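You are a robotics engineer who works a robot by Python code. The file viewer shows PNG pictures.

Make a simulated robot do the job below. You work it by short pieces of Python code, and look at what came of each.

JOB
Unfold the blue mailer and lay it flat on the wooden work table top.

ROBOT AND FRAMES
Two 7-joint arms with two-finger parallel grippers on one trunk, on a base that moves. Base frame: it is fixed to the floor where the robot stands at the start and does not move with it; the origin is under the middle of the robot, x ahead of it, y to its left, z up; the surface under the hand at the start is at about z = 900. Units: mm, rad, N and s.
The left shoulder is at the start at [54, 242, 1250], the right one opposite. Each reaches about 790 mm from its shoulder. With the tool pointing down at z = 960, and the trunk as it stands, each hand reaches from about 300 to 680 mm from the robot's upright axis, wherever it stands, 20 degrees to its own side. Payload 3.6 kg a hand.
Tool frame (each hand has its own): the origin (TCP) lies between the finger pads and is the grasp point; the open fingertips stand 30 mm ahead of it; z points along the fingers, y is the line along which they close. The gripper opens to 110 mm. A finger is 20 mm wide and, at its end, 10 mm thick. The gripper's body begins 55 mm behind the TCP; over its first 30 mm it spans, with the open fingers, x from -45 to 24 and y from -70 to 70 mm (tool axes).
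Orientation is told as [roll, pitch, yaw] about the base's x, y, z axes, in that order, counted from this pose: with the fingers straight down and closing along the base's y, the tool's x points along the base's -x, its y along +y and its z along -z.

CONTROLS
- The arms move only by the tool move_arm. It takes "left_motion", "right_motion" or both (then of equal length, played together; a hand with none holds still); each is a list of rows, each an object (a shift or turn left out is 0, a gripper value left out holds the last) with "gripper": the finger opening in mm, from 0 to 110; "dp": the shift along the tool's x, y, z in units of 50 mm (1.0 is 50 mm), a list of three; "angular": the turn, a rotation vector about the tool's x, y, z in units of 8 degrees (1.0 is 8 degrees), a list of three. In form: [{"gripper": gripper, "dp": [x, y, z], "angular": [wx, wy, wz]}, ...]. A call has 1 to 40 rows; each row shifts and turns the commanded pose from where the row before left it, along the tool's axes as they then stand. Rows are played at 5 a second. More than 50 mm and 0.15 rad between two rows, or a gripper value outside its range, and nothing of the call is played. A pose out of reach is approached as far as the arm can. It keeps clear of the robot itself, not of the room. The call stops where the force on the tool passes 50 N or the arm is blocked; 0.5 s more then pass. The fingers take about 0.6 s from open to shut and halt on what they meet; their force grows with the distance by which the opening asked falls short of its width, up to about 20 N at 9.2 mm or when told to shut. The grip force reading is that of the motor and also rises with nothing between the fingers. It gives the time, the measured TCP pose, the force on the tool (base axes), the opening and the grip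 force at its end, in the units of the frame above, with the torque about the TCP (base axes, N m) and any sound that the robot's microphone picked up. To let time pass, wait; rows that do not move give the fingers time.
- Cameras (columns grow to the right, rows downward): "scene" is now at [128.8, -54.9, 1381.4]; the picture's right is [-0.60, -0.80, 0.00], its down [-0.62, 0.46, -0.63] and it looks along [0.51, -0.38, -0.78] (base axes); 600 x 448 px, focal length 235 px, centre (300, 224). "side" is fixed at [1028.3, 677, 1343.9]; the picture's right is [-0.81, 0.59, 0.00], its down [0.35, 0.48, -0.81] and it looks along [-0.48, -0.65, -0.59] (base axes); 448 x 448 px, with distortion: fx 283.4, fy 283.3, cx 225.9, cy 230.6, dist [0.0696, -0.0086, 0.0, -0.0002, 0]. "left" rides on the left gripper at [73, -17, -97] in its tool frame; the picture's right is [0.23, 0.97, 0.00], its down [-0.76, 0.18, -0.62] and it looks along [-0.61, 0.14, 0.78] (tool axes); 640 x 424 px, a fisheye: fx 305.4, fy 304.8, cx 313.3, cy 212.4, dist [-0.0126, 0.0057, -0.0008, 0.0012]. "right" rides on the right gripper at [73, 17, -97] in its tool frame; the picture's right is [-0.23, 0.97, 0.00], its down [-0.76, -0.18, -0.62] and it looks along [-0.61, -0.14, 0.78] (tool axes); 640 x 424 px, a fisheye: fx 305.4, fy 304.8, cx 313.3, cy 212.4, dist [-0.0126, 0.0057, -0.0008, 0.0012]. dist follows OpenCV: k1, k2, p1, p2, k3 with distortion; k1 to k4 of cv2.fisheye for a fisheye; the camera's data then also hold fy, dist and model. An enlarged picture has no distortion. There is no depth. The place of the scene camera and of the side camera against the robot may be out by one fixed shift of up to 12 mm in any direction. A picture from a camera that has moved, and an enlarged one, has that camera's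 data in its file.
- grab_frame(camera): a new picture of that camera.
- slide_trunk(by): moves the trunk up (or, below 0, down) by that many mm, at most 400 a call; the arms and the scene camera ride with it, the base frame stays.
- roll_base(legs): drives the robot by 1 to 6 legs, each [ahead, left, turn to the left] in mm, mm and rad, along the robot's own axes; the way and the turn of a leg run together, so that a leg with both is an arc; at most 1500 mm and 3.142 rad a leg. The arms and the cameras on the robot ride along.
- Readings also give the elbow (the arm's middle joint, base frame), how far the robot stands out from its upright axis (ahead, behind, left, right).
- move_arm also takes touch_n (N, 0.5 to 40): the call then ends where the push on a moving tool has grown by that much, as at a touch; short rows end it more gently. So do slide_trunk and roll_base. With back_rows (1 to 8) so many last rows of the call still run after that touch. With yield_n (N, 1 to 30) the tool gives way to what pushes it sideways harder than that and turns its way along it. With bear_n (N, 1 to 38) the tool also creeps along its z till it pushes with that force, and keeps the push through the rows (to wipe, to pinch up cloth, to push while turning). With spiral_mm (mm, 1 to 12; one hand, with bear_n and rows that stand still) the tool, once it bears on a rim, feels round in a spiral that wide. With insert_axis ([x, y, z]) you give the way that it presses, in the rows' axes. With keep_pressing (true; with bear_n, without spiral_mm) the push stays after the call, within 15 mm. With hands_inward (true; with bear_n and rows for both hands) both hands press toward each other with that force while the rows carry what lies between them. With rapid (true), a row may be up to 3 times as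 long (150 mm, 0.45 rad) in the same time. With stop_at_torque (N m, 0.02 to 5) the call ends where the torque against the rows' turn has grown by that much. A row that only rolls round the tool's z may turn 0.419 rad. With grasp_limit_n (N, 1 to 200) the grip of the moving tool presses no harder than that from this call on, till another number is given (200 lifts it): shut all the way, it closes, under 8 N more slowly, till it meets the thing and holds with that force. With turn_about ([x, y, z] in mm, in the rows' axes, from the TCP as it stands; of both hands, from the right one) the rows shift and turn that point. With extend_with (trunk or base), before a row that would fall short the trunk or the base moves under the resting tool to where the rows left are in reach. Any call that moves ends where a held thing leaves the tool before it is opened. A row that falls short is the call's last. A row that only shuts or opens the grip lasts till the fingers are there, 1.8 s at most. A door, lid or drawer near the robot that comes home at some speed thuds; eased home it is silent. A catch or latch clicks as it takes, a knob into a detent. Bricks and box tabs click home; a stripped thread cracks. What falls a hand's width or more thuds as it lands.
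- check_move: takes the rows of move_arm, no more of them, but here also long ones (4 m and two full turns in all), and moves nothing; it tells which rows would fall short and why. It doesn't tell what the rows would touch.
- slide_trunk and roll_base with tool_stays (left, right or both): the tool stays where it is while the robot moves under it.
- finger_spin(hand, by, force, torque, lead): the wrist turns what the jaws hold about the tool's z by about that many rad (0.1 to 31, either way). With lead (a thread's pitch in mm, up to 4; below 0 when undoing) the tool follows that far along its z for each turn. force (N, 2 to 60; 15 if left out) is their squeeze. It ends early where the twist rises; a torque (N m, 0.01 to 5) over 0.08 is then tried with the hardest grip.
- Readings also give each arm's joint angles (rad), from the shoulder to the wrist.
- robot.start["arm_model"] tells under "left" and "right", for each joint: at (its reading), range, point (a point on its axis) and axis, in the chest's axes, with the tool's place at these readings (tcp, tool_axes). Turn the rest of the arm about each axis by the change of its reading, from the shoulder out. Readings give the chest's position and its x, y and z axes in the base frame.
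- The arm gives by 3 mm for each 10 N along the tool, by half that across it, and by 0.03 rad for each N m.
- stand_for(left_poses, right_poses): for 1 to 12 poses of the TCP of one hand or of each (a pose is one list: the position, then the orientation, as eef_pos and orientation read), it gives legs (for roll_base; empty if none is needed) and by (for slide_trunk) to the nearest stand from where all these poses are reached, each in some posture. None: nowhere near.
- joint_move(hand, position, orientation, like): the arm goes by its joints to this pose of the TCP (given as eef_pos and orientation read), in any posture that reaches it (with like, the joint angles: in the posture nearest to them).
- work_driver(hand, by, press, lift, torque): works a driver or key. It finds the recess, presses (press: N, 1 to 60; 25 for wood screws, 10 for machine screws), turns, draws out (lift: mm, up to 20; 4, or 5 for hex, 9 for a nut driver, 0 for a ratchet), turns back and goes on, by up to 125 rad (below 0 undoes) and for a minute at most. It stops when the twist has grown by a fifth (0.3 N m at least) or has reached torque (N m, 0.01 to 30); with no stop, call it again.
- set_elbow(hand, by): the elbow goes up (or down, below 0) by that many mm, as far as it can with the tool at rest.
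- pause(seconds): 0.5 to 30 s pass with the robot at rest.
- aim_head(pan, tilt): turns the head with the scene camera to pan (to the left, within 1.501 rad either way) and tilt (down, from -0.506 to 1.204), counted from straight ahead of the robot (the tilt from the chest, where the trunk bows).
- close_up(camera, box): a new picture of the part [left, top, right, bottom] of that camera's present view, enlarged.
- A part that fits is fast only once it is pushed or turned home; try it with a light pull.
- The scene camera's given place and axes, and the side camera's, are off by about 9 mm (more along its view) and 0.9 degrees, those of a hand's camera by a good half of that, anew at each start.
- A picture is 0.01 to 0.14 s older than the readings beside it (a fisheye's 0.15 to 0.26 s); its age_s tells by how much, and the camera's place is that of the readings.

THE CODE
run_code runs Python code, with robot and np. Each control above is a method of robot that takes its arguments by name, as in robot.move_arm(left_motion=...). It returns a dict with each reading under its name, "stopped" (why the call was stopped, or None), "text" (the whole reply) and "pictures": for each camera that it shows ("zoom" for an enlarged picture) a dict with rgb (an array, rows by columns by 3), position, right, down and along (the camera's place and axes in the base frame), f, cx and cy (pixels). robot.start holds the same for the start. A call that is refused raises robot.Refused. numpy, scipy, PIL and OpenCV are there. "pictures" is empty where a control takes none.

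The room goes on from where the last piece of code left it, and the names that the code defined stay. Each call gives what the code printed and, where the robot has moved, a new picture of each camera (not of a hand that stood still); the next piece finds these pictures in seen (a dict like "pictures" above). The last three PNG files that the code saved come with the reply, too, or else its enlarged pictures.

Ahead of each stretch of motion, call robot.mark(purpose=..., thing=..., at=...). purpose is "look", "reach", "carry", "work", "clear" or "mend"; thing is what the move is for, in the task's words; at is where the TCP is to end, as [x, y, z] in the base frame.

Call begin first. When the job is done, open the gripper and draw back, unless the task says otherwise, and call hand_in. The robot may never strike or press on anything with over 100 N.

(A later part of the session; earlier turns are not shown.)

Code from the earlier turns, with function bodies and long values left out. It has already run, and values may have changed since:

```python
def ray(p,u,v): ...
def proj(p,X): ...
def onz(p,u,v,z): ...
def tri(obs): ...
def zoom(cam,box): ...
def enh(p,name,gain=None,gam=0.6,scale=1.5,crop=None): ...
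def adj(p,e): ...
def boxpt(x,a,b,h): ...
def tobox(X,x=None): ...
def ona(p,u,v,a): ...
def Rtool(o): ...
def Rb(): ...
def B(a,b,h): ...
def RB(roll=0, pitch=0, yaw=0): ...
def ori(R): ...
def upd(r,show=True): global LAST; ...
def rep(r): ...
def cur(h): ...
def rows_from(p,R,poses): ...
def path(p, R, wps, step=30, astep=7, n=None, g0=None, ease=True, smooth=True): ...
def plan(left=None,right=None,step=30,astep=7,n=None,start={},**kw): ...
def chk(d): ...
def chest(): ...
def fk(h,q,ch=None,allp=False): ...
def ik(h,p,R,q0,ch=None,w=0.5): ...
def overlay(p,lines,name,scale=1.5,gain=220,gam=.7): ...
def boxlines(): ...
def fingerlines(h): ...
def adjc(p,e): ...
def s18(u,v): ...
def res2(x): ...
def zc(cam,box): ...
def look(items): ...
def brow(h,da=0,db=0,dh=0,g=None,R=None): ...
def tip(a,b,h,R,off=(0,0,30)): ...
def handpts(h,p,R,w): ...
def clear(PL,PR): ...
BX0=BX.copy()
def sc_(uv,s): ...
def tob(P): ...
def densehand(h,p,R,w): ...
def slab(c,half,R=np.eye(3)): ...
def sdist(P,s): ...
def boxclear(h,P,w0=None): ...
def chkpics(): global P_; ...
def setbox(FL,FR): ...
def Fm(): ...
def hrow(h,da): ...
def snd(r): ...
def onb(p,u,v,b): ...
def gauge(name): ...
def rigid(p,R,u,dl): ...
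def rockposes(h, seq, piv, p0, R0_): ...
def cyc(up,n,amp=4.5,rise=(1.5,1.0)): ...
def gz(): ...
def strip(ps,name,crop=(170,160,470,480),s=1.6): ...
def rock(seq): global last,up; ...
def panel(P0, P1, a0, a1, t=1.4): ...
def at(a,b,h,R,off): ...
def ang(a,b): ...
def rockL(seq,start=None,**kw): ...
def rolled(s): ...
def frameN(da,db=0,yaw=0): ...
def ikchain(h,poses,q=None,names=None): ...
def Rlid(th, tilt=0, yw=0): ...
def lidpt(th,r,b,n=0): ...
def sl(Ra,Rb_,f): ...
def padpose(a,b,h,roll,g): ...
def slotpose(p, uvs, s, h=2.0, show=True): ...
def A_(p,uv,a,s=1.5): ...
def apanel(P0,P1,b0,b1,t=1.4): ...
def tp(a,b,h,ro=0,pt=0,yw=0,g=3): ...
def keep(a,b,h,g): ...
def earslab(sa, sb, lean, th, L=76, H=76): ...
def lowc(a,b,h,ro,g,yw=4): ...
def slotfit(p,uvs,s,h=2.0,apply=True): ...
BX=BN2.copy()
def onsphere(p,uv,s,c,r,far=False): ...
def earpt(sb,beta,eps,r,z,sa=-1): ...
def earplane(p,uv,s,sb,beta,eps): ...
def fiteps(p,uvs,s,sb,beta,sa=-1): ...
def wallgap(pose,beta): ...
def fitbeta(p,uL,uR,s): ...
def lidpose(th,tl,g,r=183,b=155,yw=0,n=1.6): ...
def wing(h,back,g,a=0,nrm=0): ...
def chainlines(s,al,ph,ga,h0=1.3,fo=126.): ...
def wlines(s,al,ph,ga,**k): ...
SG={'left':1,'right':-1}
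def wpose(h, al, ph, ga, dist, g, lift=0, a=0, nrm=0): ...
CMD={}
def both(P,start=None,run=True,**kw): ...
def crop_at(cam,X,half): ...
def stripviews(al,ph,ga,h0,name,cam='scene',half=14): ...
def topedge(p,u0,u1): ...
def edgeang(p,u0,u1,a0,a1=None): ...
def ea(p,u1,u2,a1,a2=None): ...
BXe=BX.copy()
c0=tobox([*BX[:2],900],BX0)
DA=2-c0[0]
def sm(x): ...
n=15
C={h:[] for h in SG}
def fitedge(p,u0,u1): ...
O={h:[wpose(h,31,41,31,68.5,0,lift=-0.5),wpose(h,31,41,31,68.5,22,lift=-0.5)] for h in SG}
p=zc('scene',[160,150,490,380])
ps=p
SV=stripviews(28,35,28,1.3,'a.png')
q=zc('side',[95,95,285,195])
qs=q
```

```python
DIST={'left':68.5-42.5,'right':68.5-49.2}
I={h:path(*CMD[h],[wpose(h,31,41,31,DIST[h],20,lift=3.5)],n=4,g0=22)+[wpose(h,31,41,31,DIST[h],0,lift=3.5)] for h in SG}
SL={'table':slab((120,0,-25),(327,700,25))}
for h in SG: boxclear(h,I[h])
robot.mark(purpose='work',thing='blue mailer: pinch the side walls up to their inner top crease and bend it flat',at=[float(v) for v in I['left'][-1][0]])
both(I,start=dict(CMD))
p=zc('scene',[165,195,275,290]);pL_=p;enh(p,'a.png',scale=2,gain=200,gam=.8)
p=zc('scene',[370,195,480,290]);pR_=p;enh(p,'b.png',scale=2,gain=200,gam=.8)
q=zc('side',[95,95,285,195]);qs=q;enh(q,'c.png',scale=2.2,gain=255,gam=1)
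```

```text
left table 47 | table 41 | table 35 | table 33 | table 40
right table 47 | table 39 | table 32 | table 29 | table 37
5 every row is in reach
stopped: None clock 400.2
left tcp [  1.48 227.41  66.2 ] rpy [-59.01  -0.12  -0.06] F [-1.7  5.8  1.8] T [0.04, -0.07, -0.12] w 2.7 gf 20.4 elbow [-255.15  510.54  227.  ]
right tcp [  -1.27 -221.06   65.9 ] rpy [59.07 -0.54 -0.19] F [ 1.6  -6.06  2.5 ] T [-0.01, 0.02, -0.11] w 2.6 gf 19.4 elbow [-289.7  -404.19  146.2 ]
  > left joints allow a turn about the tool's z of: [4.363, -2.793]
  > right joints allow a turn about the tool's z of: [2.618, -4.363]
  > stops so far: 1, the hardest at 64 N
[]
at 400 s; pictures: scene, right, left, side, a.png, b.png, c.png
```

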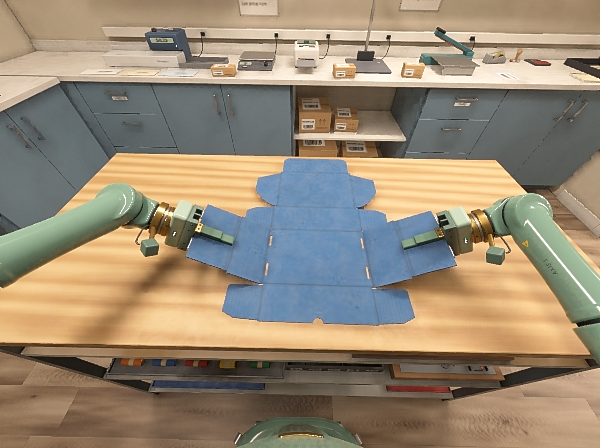

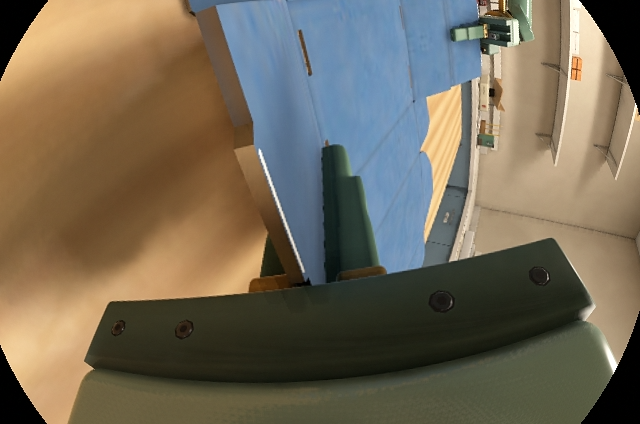

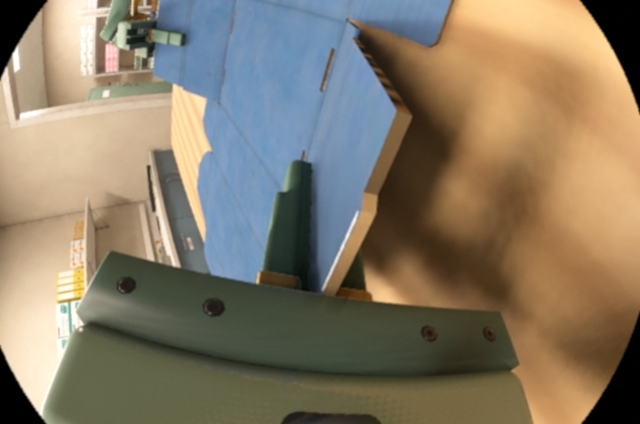

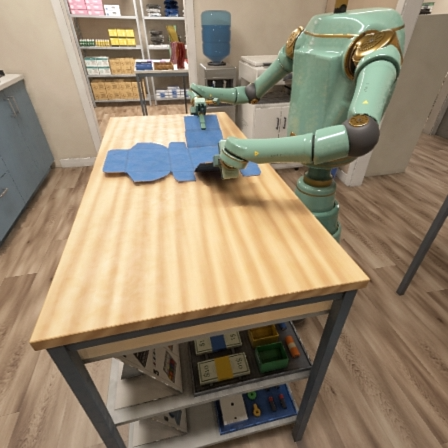

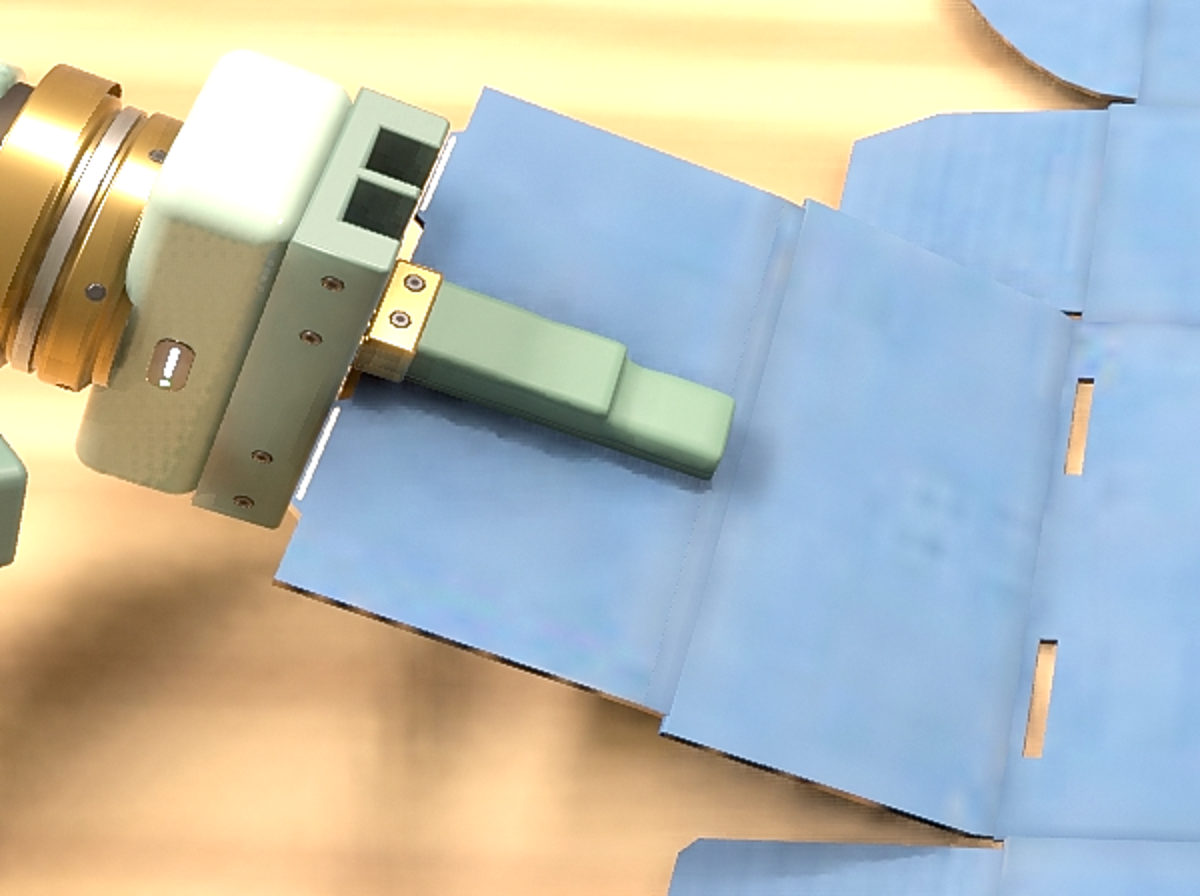

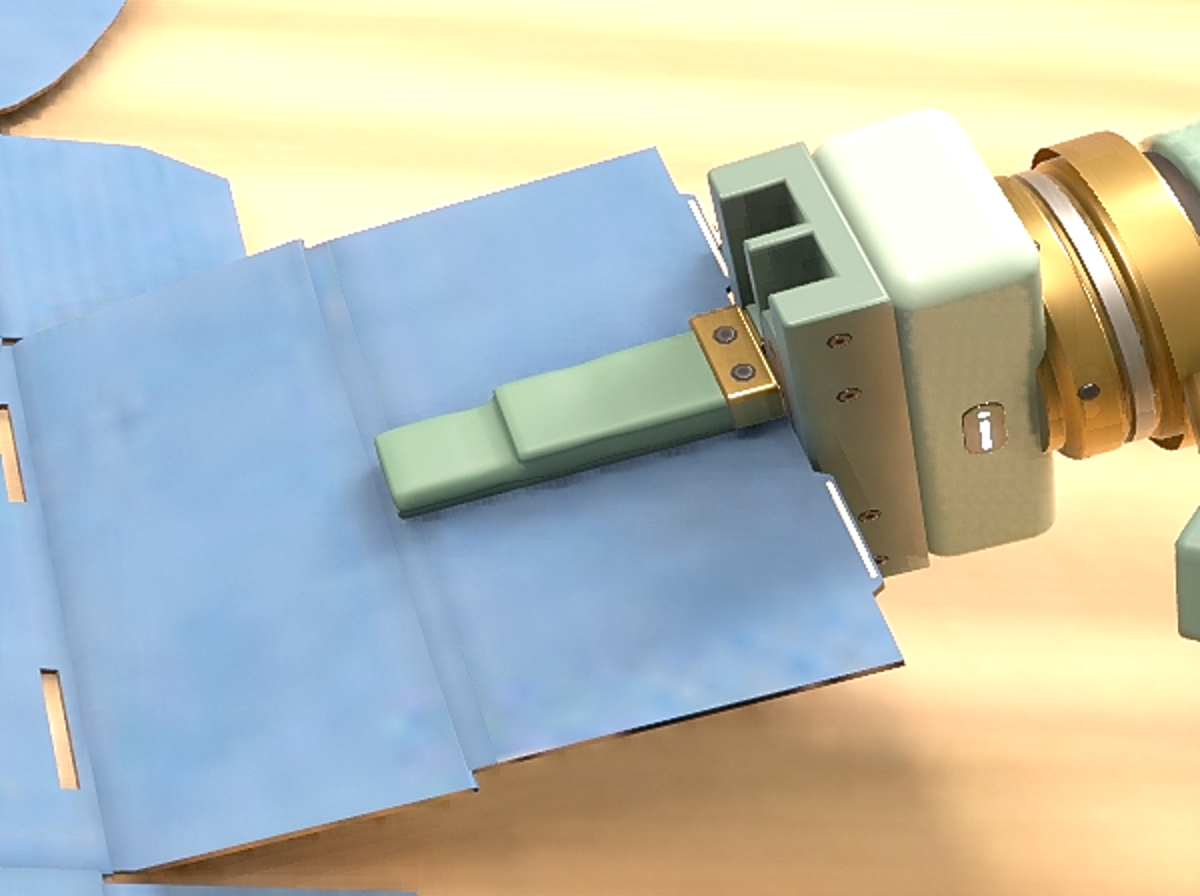

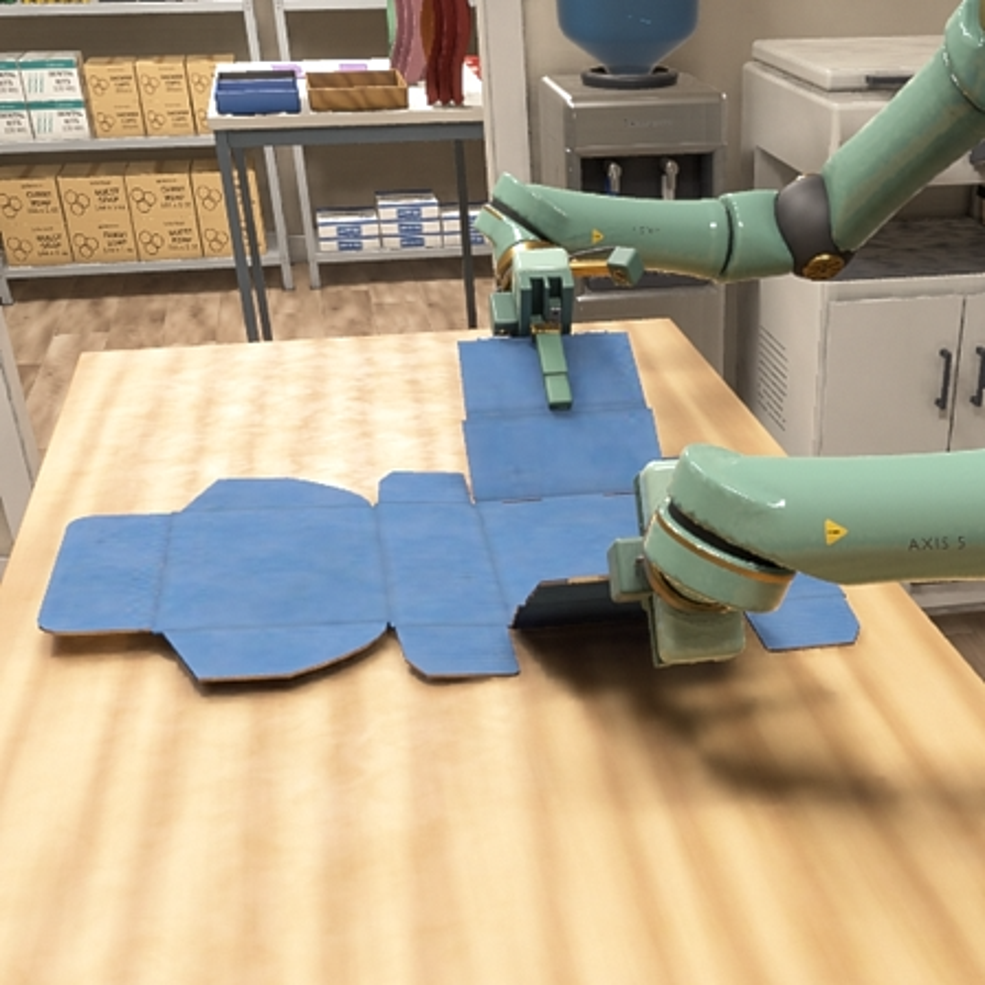

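```python
G3={h:[wpose(h,31+24.5*f,41-10*min(1,2*f),31-.5*f,DIST[h],0,lift=3.5+1.5*min(1,3*f)) for f in(.12,.35,.62,.86,1)] for h in SG}
both(G3,start=dict(CMD))
SV=stripviews(57,31,31,3,'a.png')
p=zc('scene',[160,150,490,380]);ps=p;enh(p,'b.png',scale=2,gain=200,gam=.8)
```

```text
5 every row is in reach
stopped: None clock 401.6
left tcp [  1.32 202.24  91.7 ] rpy [-59.24  -0.01   0.01] F [-1.48  2.2   1.2 ] T [0.05, -0.07, -0.07] w 2.7 gf 20.3 elbow [-251.07  507.6   229.  ]
right tcp [   0.12 -195.47   89.6 ] rpy [59.36 -0.48 -0.28] F [ 1.29 -2.28 -0.2 ] T [-0.08, 0.01, -0.29] w 2.6 gf 19.7 elbow [-284.15 -402.16  147.1 ]
  > left joints allow a turn about the tool's z of: [4.538, -2.793]
  > right joints allow a turn about the tool's z of: [2.618, -4.538]
  > stops so far: 1, the hardest at 64 N
[]
[3758.9, 3758.9, 3758.9, 3758.9] (448, 600, 3)
at 402 s; pictures: scene, right, left, side, a.png, b.png
```

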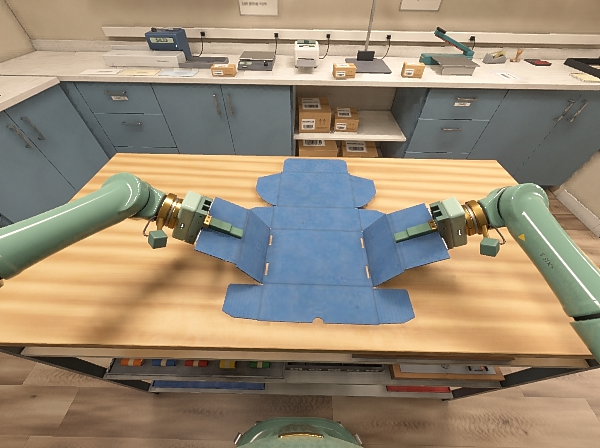

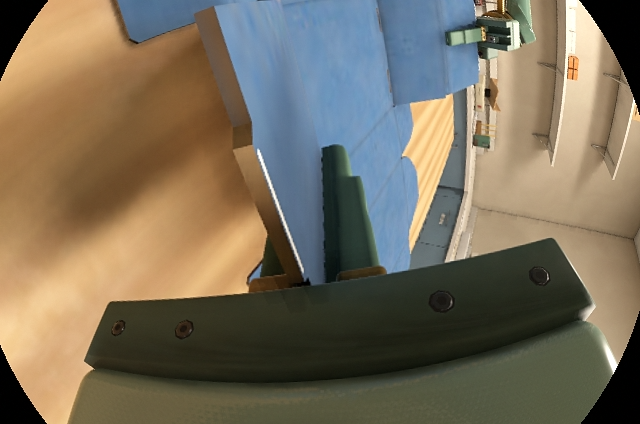

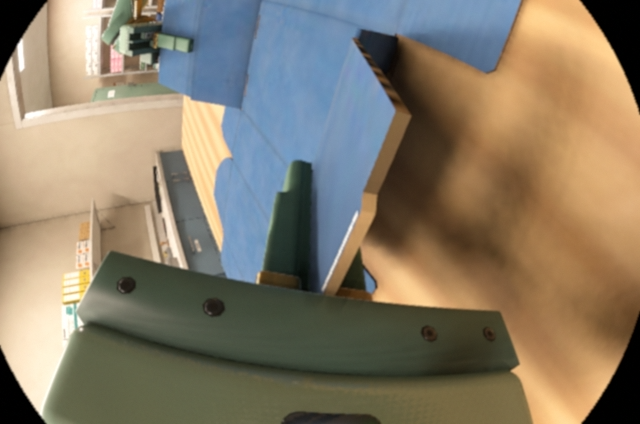

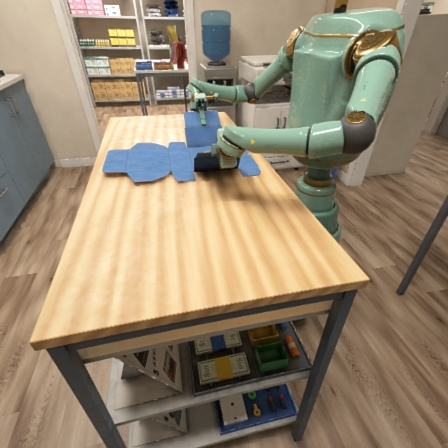

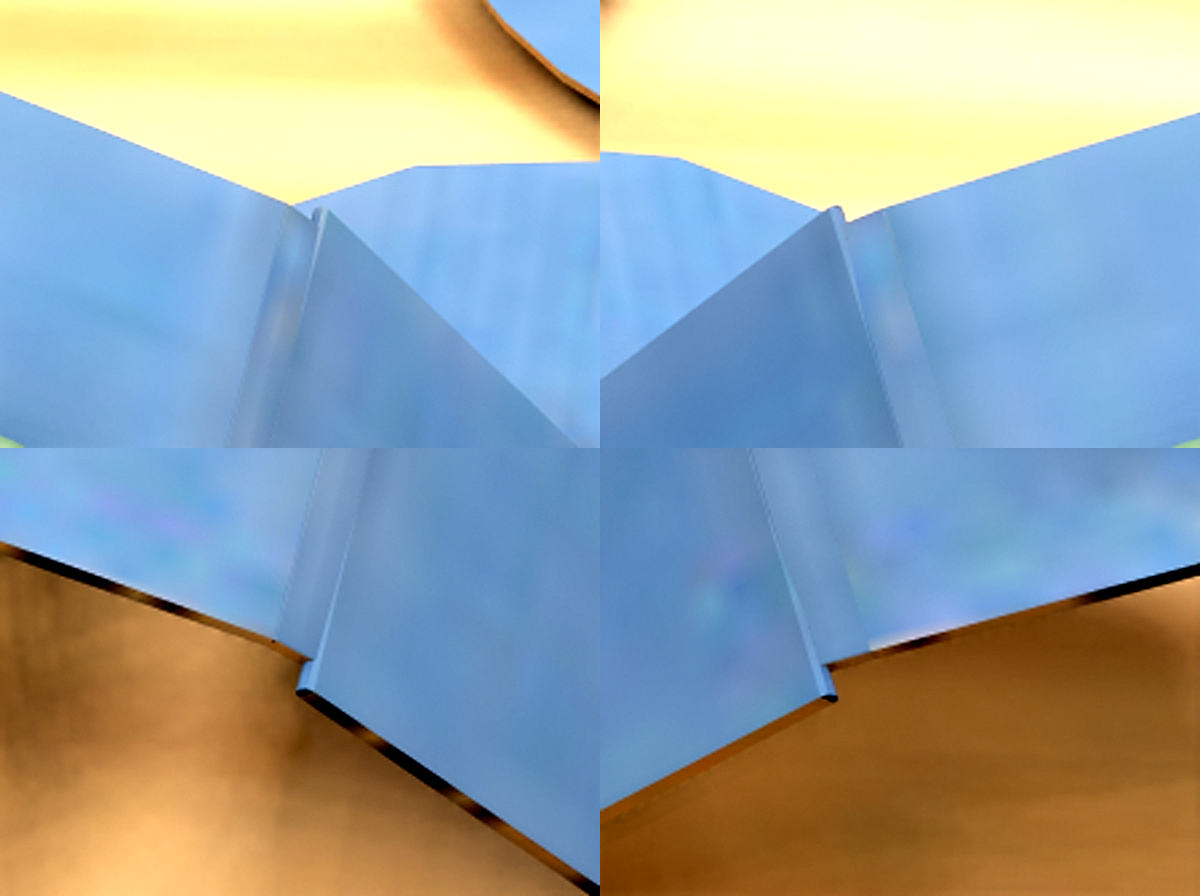

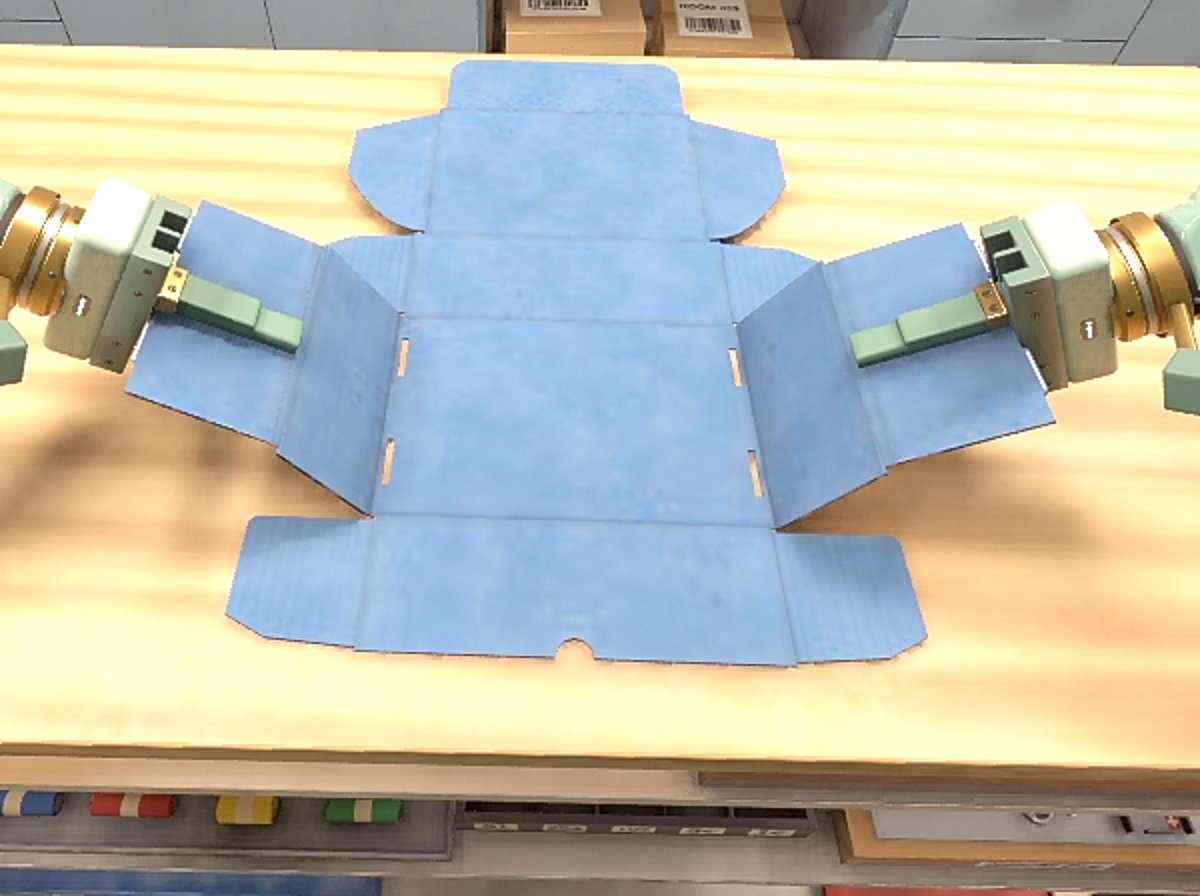

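```python
slotfit(ps,{'BL':(403,357),'FL':(387,461),'BR':(735,367),'FR':(755,474)},2)
print('L outer',ea(SV[0],(574,445),(325,210),83),'strip',ea(SV[0],(313,221),(286,204),78.5),'inner',ea(SV[0],*fitedge(SV[0],10,275)[::-1],78.5,77.6))
print('R outer',ea(SV[2],(0,377),(232,208),83),'strip',ea(SV[2],*fitedge(SV[2],251,283),78.5),'inner',ea(SV[2],*fitedge(SV[2],295,590),78.5,77.6))
print('S2 L',ona(SV[0],286,204,78.5),'S2 R',ona(SV[2],286,209,78.5))
rep(LAST)
```

```text
resid [[-0.6, -0.0], [0.6, -0.1], [0.0, 0.4], [-0.0, -0.3]]
centre in start-box frame [  5.32 -26.64   0.  ] yaw -0.8
L outer 57.9 strip 44.2 inner 30.3
R outer 57.0 strip 37.2 inner 30.1
S2 L [ 78.5  172.02  75.58] S2 R [  78.5  -174.98   75.09]
stopped: None clock 401.6
left tcp [ -3.36 196.43  91.7 ] rpy [-59.24  -0.36   0.21] F [-1.49  2.19  1.2 ] T [0.05, -0.07, -0.07] w 2.7 gf 20.3 elbow [-257.91  500.    229.  ]
right tcp [  -1.74 -201.28   89.6 ] rpy [59.36 -0.13 -0.08] F [ 1.31 -2.27 -0.2 ] T [-0.08, 0.01, -0.29] w 2.6 gf 19.7 elbow [-284.54 -409.98  147.1 ]
  > left joints allow a turn about the tool's z of: [4.538, -2.793]
  > right joints allow a turn about the tool's z of: [2.618, -4.538]
  > stops so far: 1, the hardest at 64 N
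at 402 s; pictures: none, as the robot has not moved
```

```python
BXn=BX.copy();BX=BXe.copy();BX[:2]=B(DA,0,0)[:2];BXw=BX.copy()
G4={h:[wpose(h,55.5+9*f,31,30.5-2*f,DIST[h],0,lift=5) for f in(.3,.72,1)] for h in SG}
both(G4,start=dict(CMD))
BX=BXn.copy()
SV=stripviews(66,38,29,3,'a.png')
```

```text
3 every row is in reach
stopped: None clock 402.6
left tcp [  1.54 191.25  96.9 ] rpy [-61.36   0.03  -0.15] F [-1.45  1.88  0.2 ] T [0.1, 0.03, -0.09] w 2.7 gf 20.2 elbow [-247.57  505.51  226.8 ]
right tcp [  -0.55 -185.22   94.9 ] rpy [61.31 -0.36 -0.26] F [ 1.56 -1.62 -1.5 ] T [-0.09, 0.01, -0.28] w 2.6 gf 19.7 elbow [-283.01 -398.2   145.9 ]
  > left joints allow a turn about the tool's z of: [4.538, -2.793]
  > right joints allow a turn about the tool's z of: [2.618, -4.538]
  > stops so far: 1, the hardest at 64 N
[]
[3758.9, 3758.9, 3758.9, 3758.9] (448, 600, 3)
at 403 s; pictures: scene, right, left, side, a.png
```

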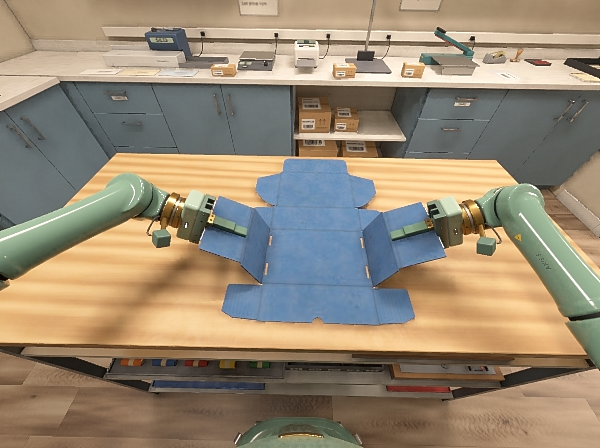

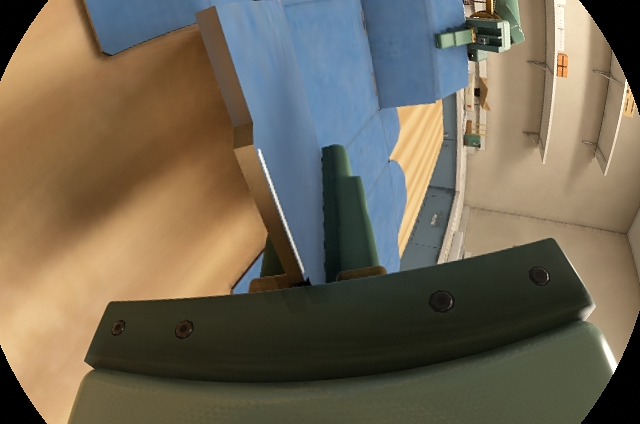

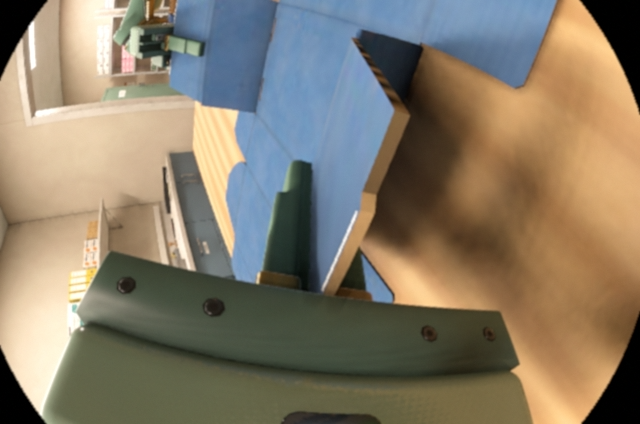

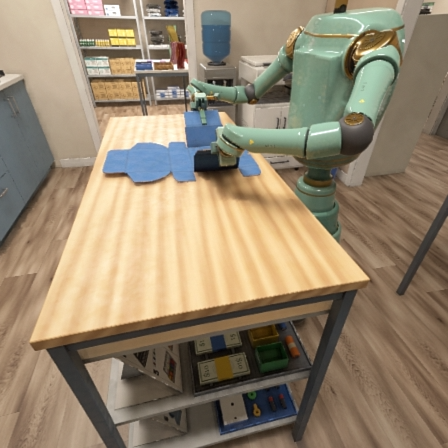

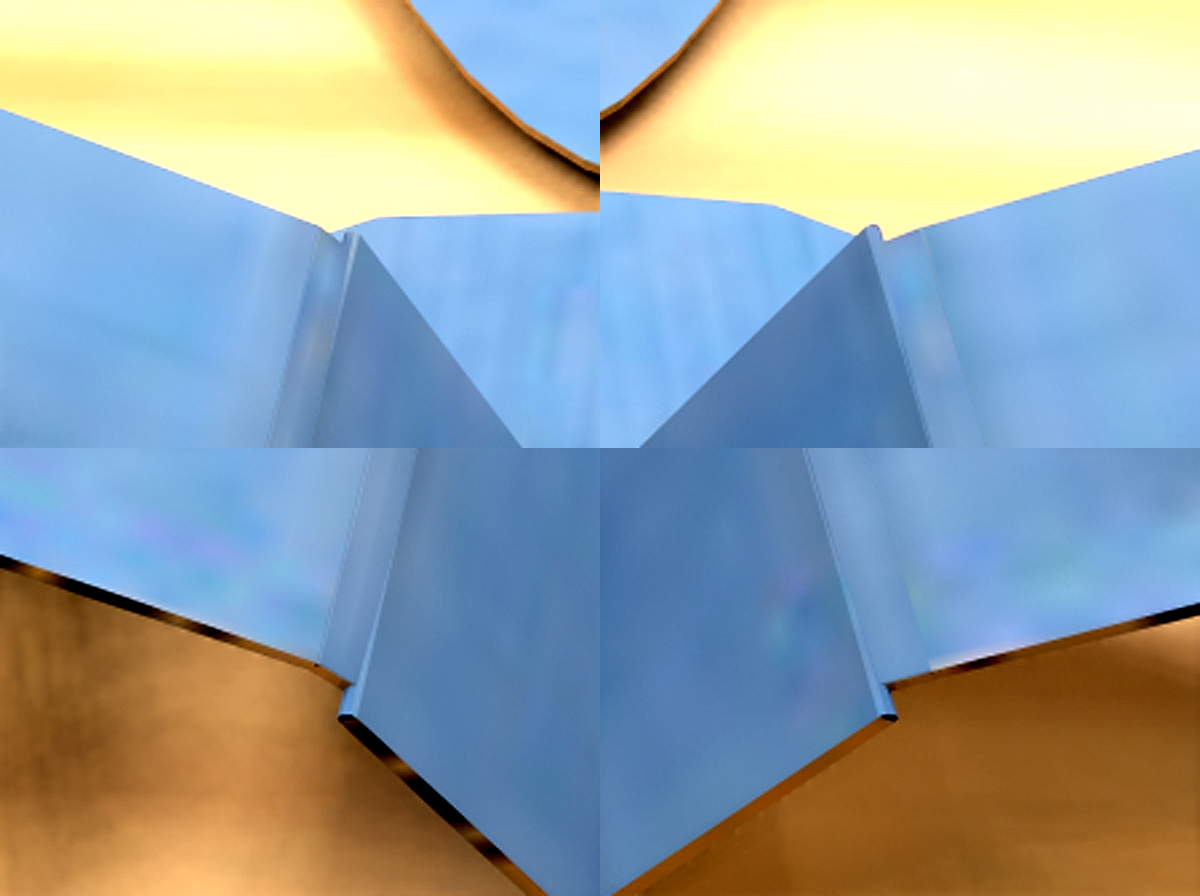

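```python
print('L outer',ea(SV[0],(521,445),(360,236),83),'strip',ea(SV[0],(345,242),(321,226),78.5),ea(SV[1],(348,684-448),(318,664-448),-78.5),'inner',ea(SV[0],*fitedge(SV[0],10,305)[::-1],78.5,77.6),ea(SV[1],(318,664-448),(0,555-448),-78.5,-77.6))
print('R outer',ea(SV[2],(42,445),(270,226),83),'strip',ea(SV[2],*fitedge(SV[2],288,319),78.5),'inner',ea(SV[2],*fitedge(SV[2],330,590),78.5,77.6))
BX=BXw.copy()
# way down, still pinched: sides nearly straight, floor on the table
D={h:[wpose(h,64.5-32.5*f,31,28.5-4.5*f,DIST[h],0,lift=5-.5*f) for f in(.08,.25,.46,.67,.86,1)] for h in SG}
for h in SG: boxclear(h,D[h])
both(D,start=dict(CMD),run=False)
BX=BXn.copy()
```

```text
L outer 66.9 strip 45.6 56.2 inner 28.1 30.6
R outer 65.8 strip 35.4 inner 28.3
left table 66 | table 60 | table 53 | table 44 | table 36 | table 29
right table 62 | table 57 | table 50 | table 41 | table 33 | table 27
6 every row is in reach
at 403 s; pictures: scene, side
```

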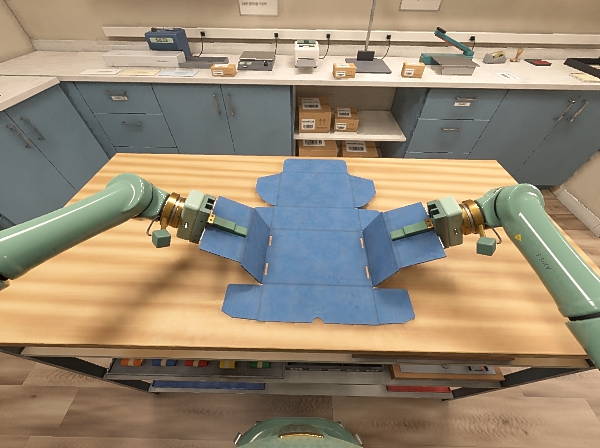

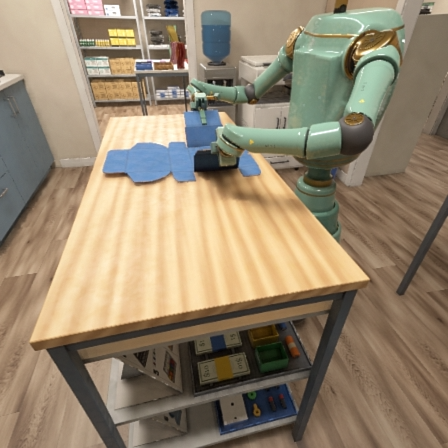

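```python
def ppose(h,al,dist,nrm,tilt,g,stot=-11):
    s=SG[h];ga=al+stot;FO,S1,S2,E=chainlines(s,al,al+stot/2,ga);u=np.array([np.cos(np.radians(ga)),np.sin(np.radians(ga))]);x=S2+dist*u+nrm*np.array([-u[1],u[0]])
    R=RB(roll=-s*(90-ga-tilt));return (at(0,s*x[0],x[1],R,np.array([0,-s*g/2,30.])),R,g)
BX=BXn.copy()
W=[(35,24,11,3,24),(35,52,8,13,33),(31,60,1.6,28,40),(22,60,1.6,52,44),(12,60,1.6,76,44),(5.2,60,1.8,95,44)]
E_={}
for h in SG:
    o=[(D[h][-1][0],D[h][-1][1],18)]
    E_[h]=D[h]+o+path(o[0][0],o[0][1],[ppose(h,*w) for w in W],n=16,g0=18)
    boxclear(h,E_[h]);print(tobox(E_[h][-1][0]),max(np.linalg.norm(x['angular'])*8 for x in rows_from(*CMD[h],E_[h])))
robot.mark(purpose='work',thing='blue mailer: lay both side walls down flat on the table',at=[float(v) for v in E_['left'][-1][0]])
both(E_,start=dict(CMD))
p=zc('scene',[160,150,490,380]);ps=p;enh(p,'b.png',scale=2,gain=200,gam=.8)
q=zc('side',[95,95,285,195]);qs=q;enh(q,'c.png',scale=2.2,gain=255,gam=1)
```

```text
left table 66 | table 60 | table 53 | table 44 | table 36 | table 29 | table 29 | table 33 | table 40 | table 44 | table 46 | table 44 | table 39 | table 34 | table 30 | table 26 | table 22 | table 17 | table 12 | table 9 | table 6 | table 4 | table 4
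[  0.   297.16  34.06] 4.84721630526711
right table 62 | table 57 | table 50 | table 41 | table 33 | table 27 | table 27 | table 32 | table 41 | table 45 | table 46 | table 43 | table 38 | table 33 | table 29 | table 25 | table 21 | table 17 | table 12 | table 8 | table 6 | table 4 | table 4
[  -0.   -297.16   34.06] 4.779868406803673
23 every row is in reach
stopped: None clock 407.9
left tcp [  2.26 297.3   35.8 ] rpy [-0.63  0.11  0.36] F [-0.02 -0.45 -0.2 ] T [-0.01, -0.02, -0.04] w 44.2 gf 0.1 elbow [-215.46  485.06  274.8 ]
right tcp [  -0.46 -297.19   35.9 ] rpy [ 1.2  -0.12 -0.04] F [0.09 0.04 0.4 ] T [-0.04, 0.01, -0.01] w 44.6 gf 0.0 elbow [-257.13 -431.44  198.1 ]
  > left joints allow a turn about the tool's z of: [4.363, -1.745]
  > right joints allow a turn about the tool's z of: [1.745, -4.538]
  > stops so far: 1, the hardest at 64 N
[]
at 408 s; pictures: scene, right, left, side, b.png, c.png
```

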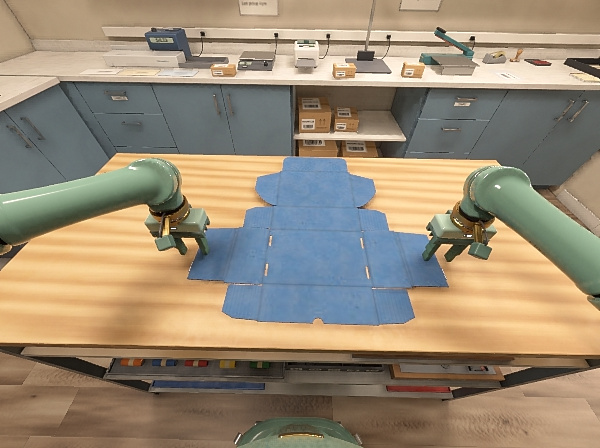

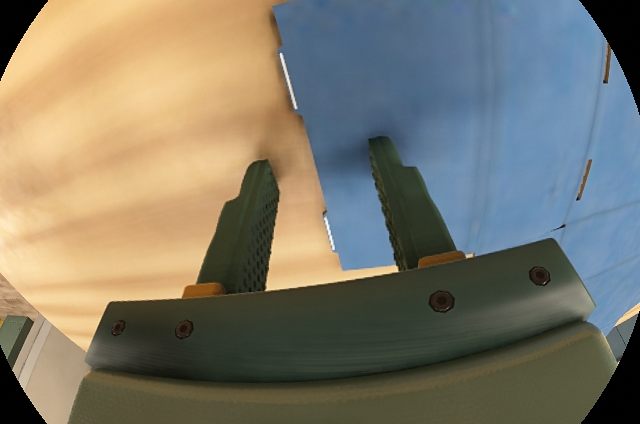

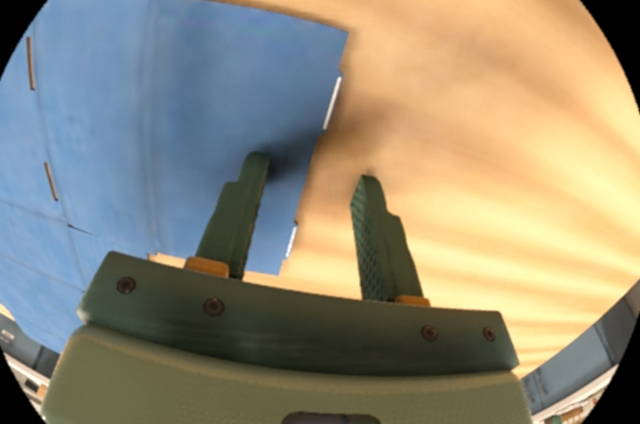

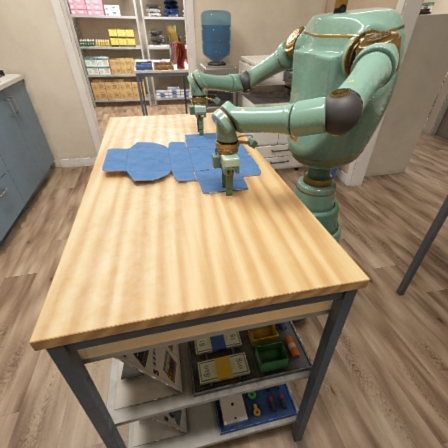

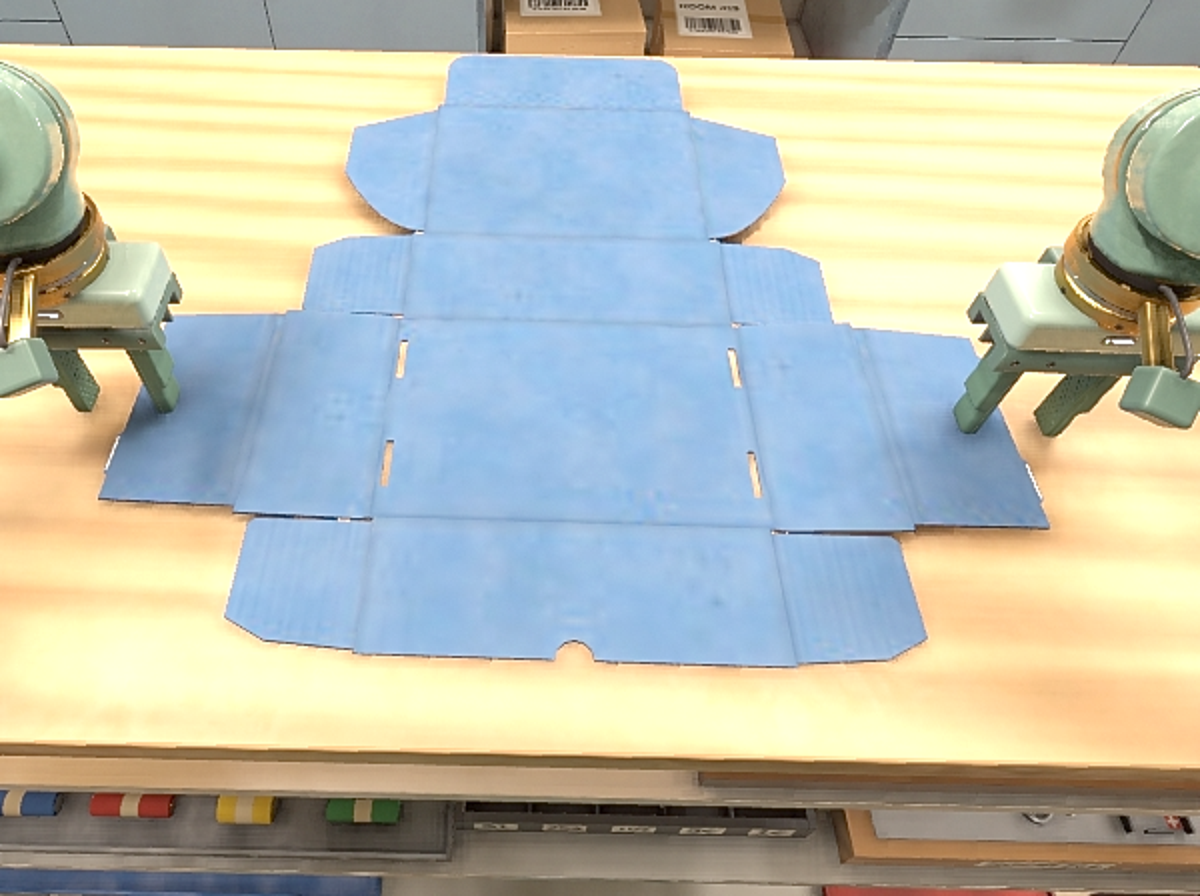

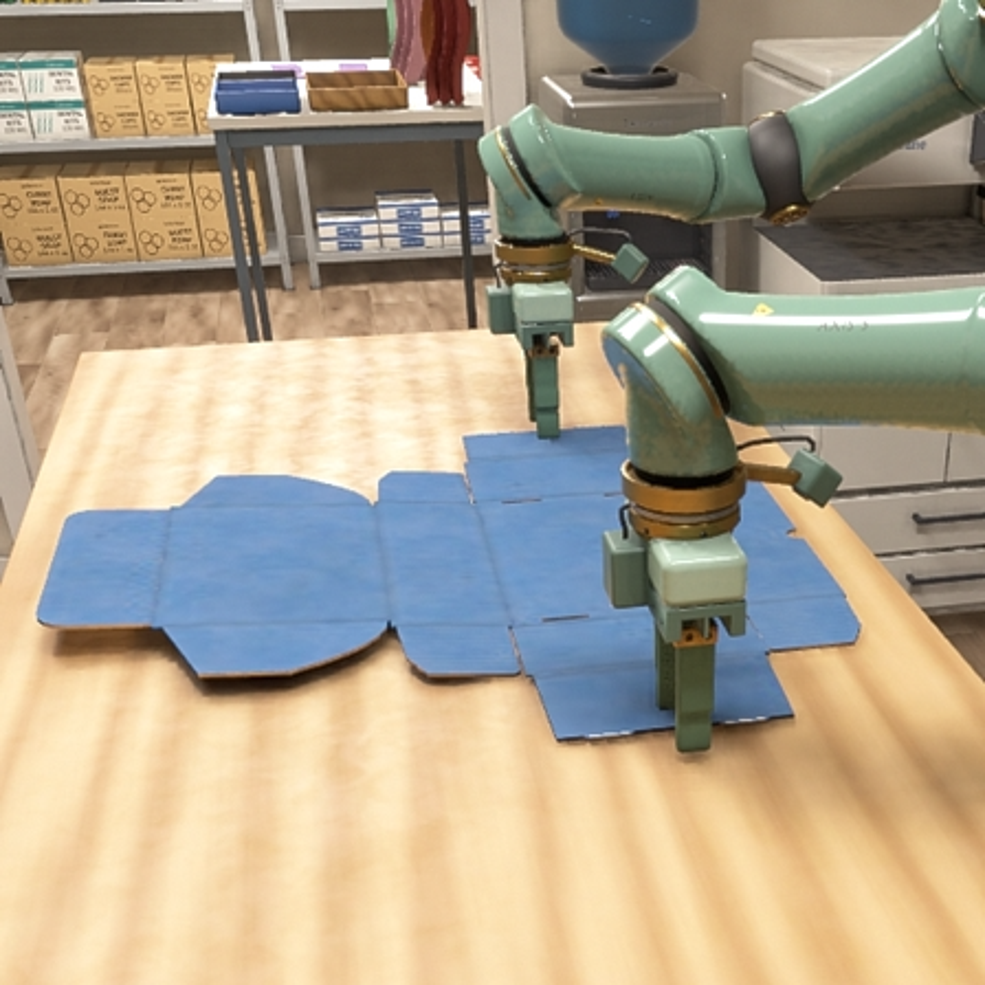

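```python
import inspect
for h in ('left','right'):
    p,R=cur(h)[:2]
    print(h,tobox(p))
print(CMD)
```

```text
left [  2.26 297.3   35.8 ]
right [  -0.46 -297.19   35.9 ]
{'left': (array([541.77,  17.66, 934.06]), array([[-0.92,  0.4 , -0.01],
       [ 0.4 ,  0.92, -0.01],
       [-0.  , -0.01, -1.  ]])), 'right': (array([ 305.24, -527.55,  934.06]), array([[-0.92,  0.4 ,  0.01],
       [ 0.4 ,  0.92,  0.01],
       [ 0.  ,  0.01, -1.  ]]))}
at 408 s; pictures: none, as the robot has not moved
```

```python
rows={}
for h in SG:
    s=SG[h]
    seq=[(0,0,4,44),(0,0,10,44),(0,0,20,44),(-4,2*s,30,50),(-10,4*s,36,60),(-16,6*s,36,70),(-20,6*s,30,80),(-20,4*s,20,80),(-12,2*s,10,80)]
    rows[h+'_motion']=[brow(h,da,db,dh,g) for da,db,dh,g in seq]
t=robot.check_move(**rows)['text'];print(t)
print('end L',B(2-82,297+24,36+196),'end R',B(-82,-321,232))
```

```text
every row is in reach
end L [ 477.87   71.38 1132.  ] end R [ 220.52 -516.79 1132.  ]
at 408 s; pictures: scene, side
```

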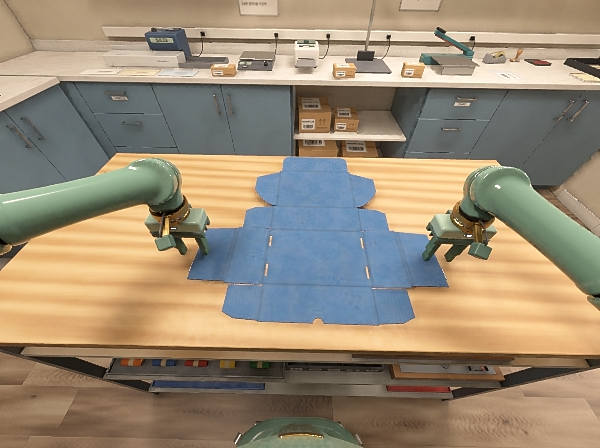

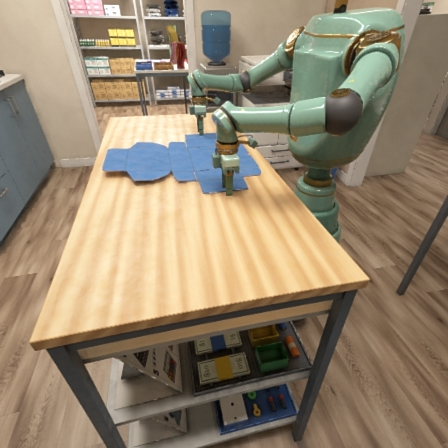

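```python
robot.mark(purpose='clear',thing='blue mailer',at=[477.9,71.4,1132.0])
r=upd(robot.move_arm(**rows));print(snd(r))
for h in SG: print(h,tobox(cur(h)[0]))
```

```text
stopped: None clock 410.2
left tcp [-84.68 320.3  235.  ] rpy [-0.86  0.05  0.36] F [0.4  0.83 0.6 ] T [-0.03, -0.0, 0.0] w 80.3 gf 0.0 elbow [-270.75  538.14  378.5 ]
right tcp [ -82.27 -319.93  231.2 ] rpy [ 0.92 -0.23  0.02] F [ 0.2  0.3 -0.2] T [0.0, -0.01, 0.0] w 80.6 gf 0.0 elbow [-293.75 -498.56  323.5 ]
  > left joints allow a turn about the tool's z of: [5.236, -1.745]
  > right joints allow a turn about the tool's z of: [1.396, -5.061]
  > stops so far: 1, the hardest at 64 N
[]
left [-84.68 320.3  235.  ]
right [ -82.27 -319.93  231.2 ]
at 410 s; pictures: scene, right, left, side
```

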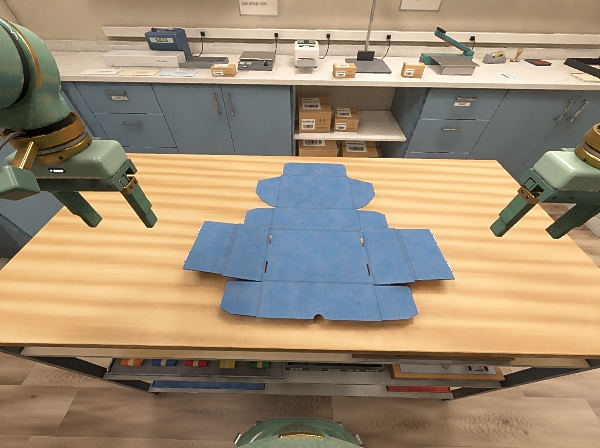

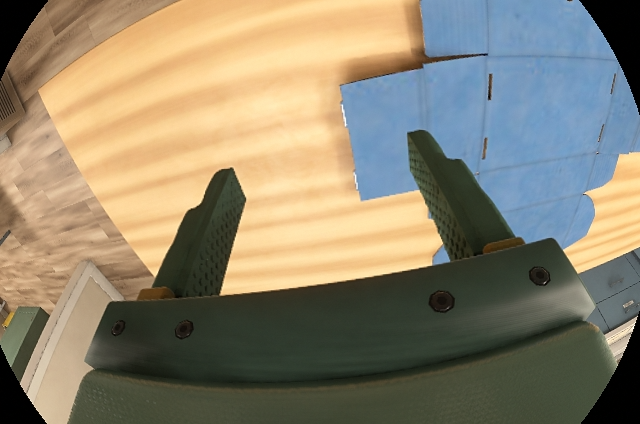

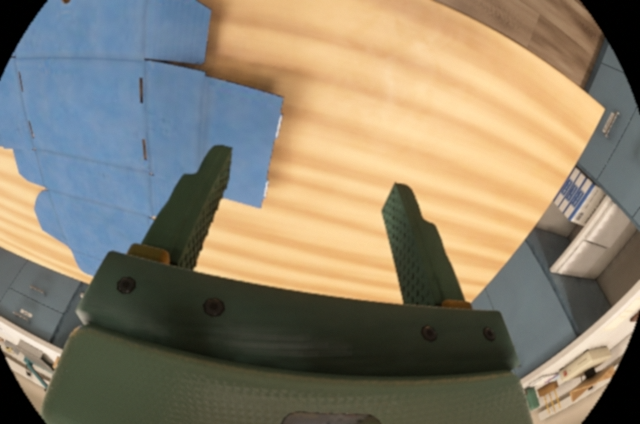

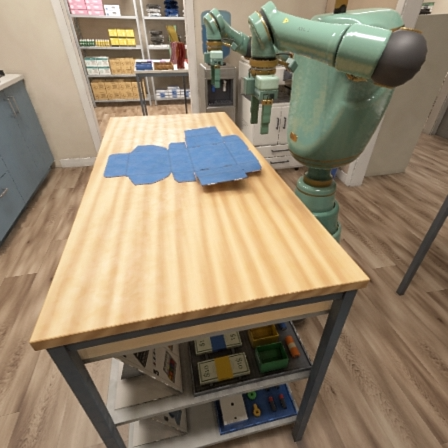

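```python
ps=zc('scene',[160,140,490,370]); pd=zc('side',[95,105,285,205])
enh(ps,'/tmp/a.png',gain=230,gam=0.8,scale=1.5); enh(pd,'/tmp/b.png',gain=230,gam=0.8,scale=2)
print(ps['rgb'].shape,pd['rgb'].shape)
```

```text
(448, 600, 3) (448, 448, 3)
at 410 s; pictures: a.png, b.png
```

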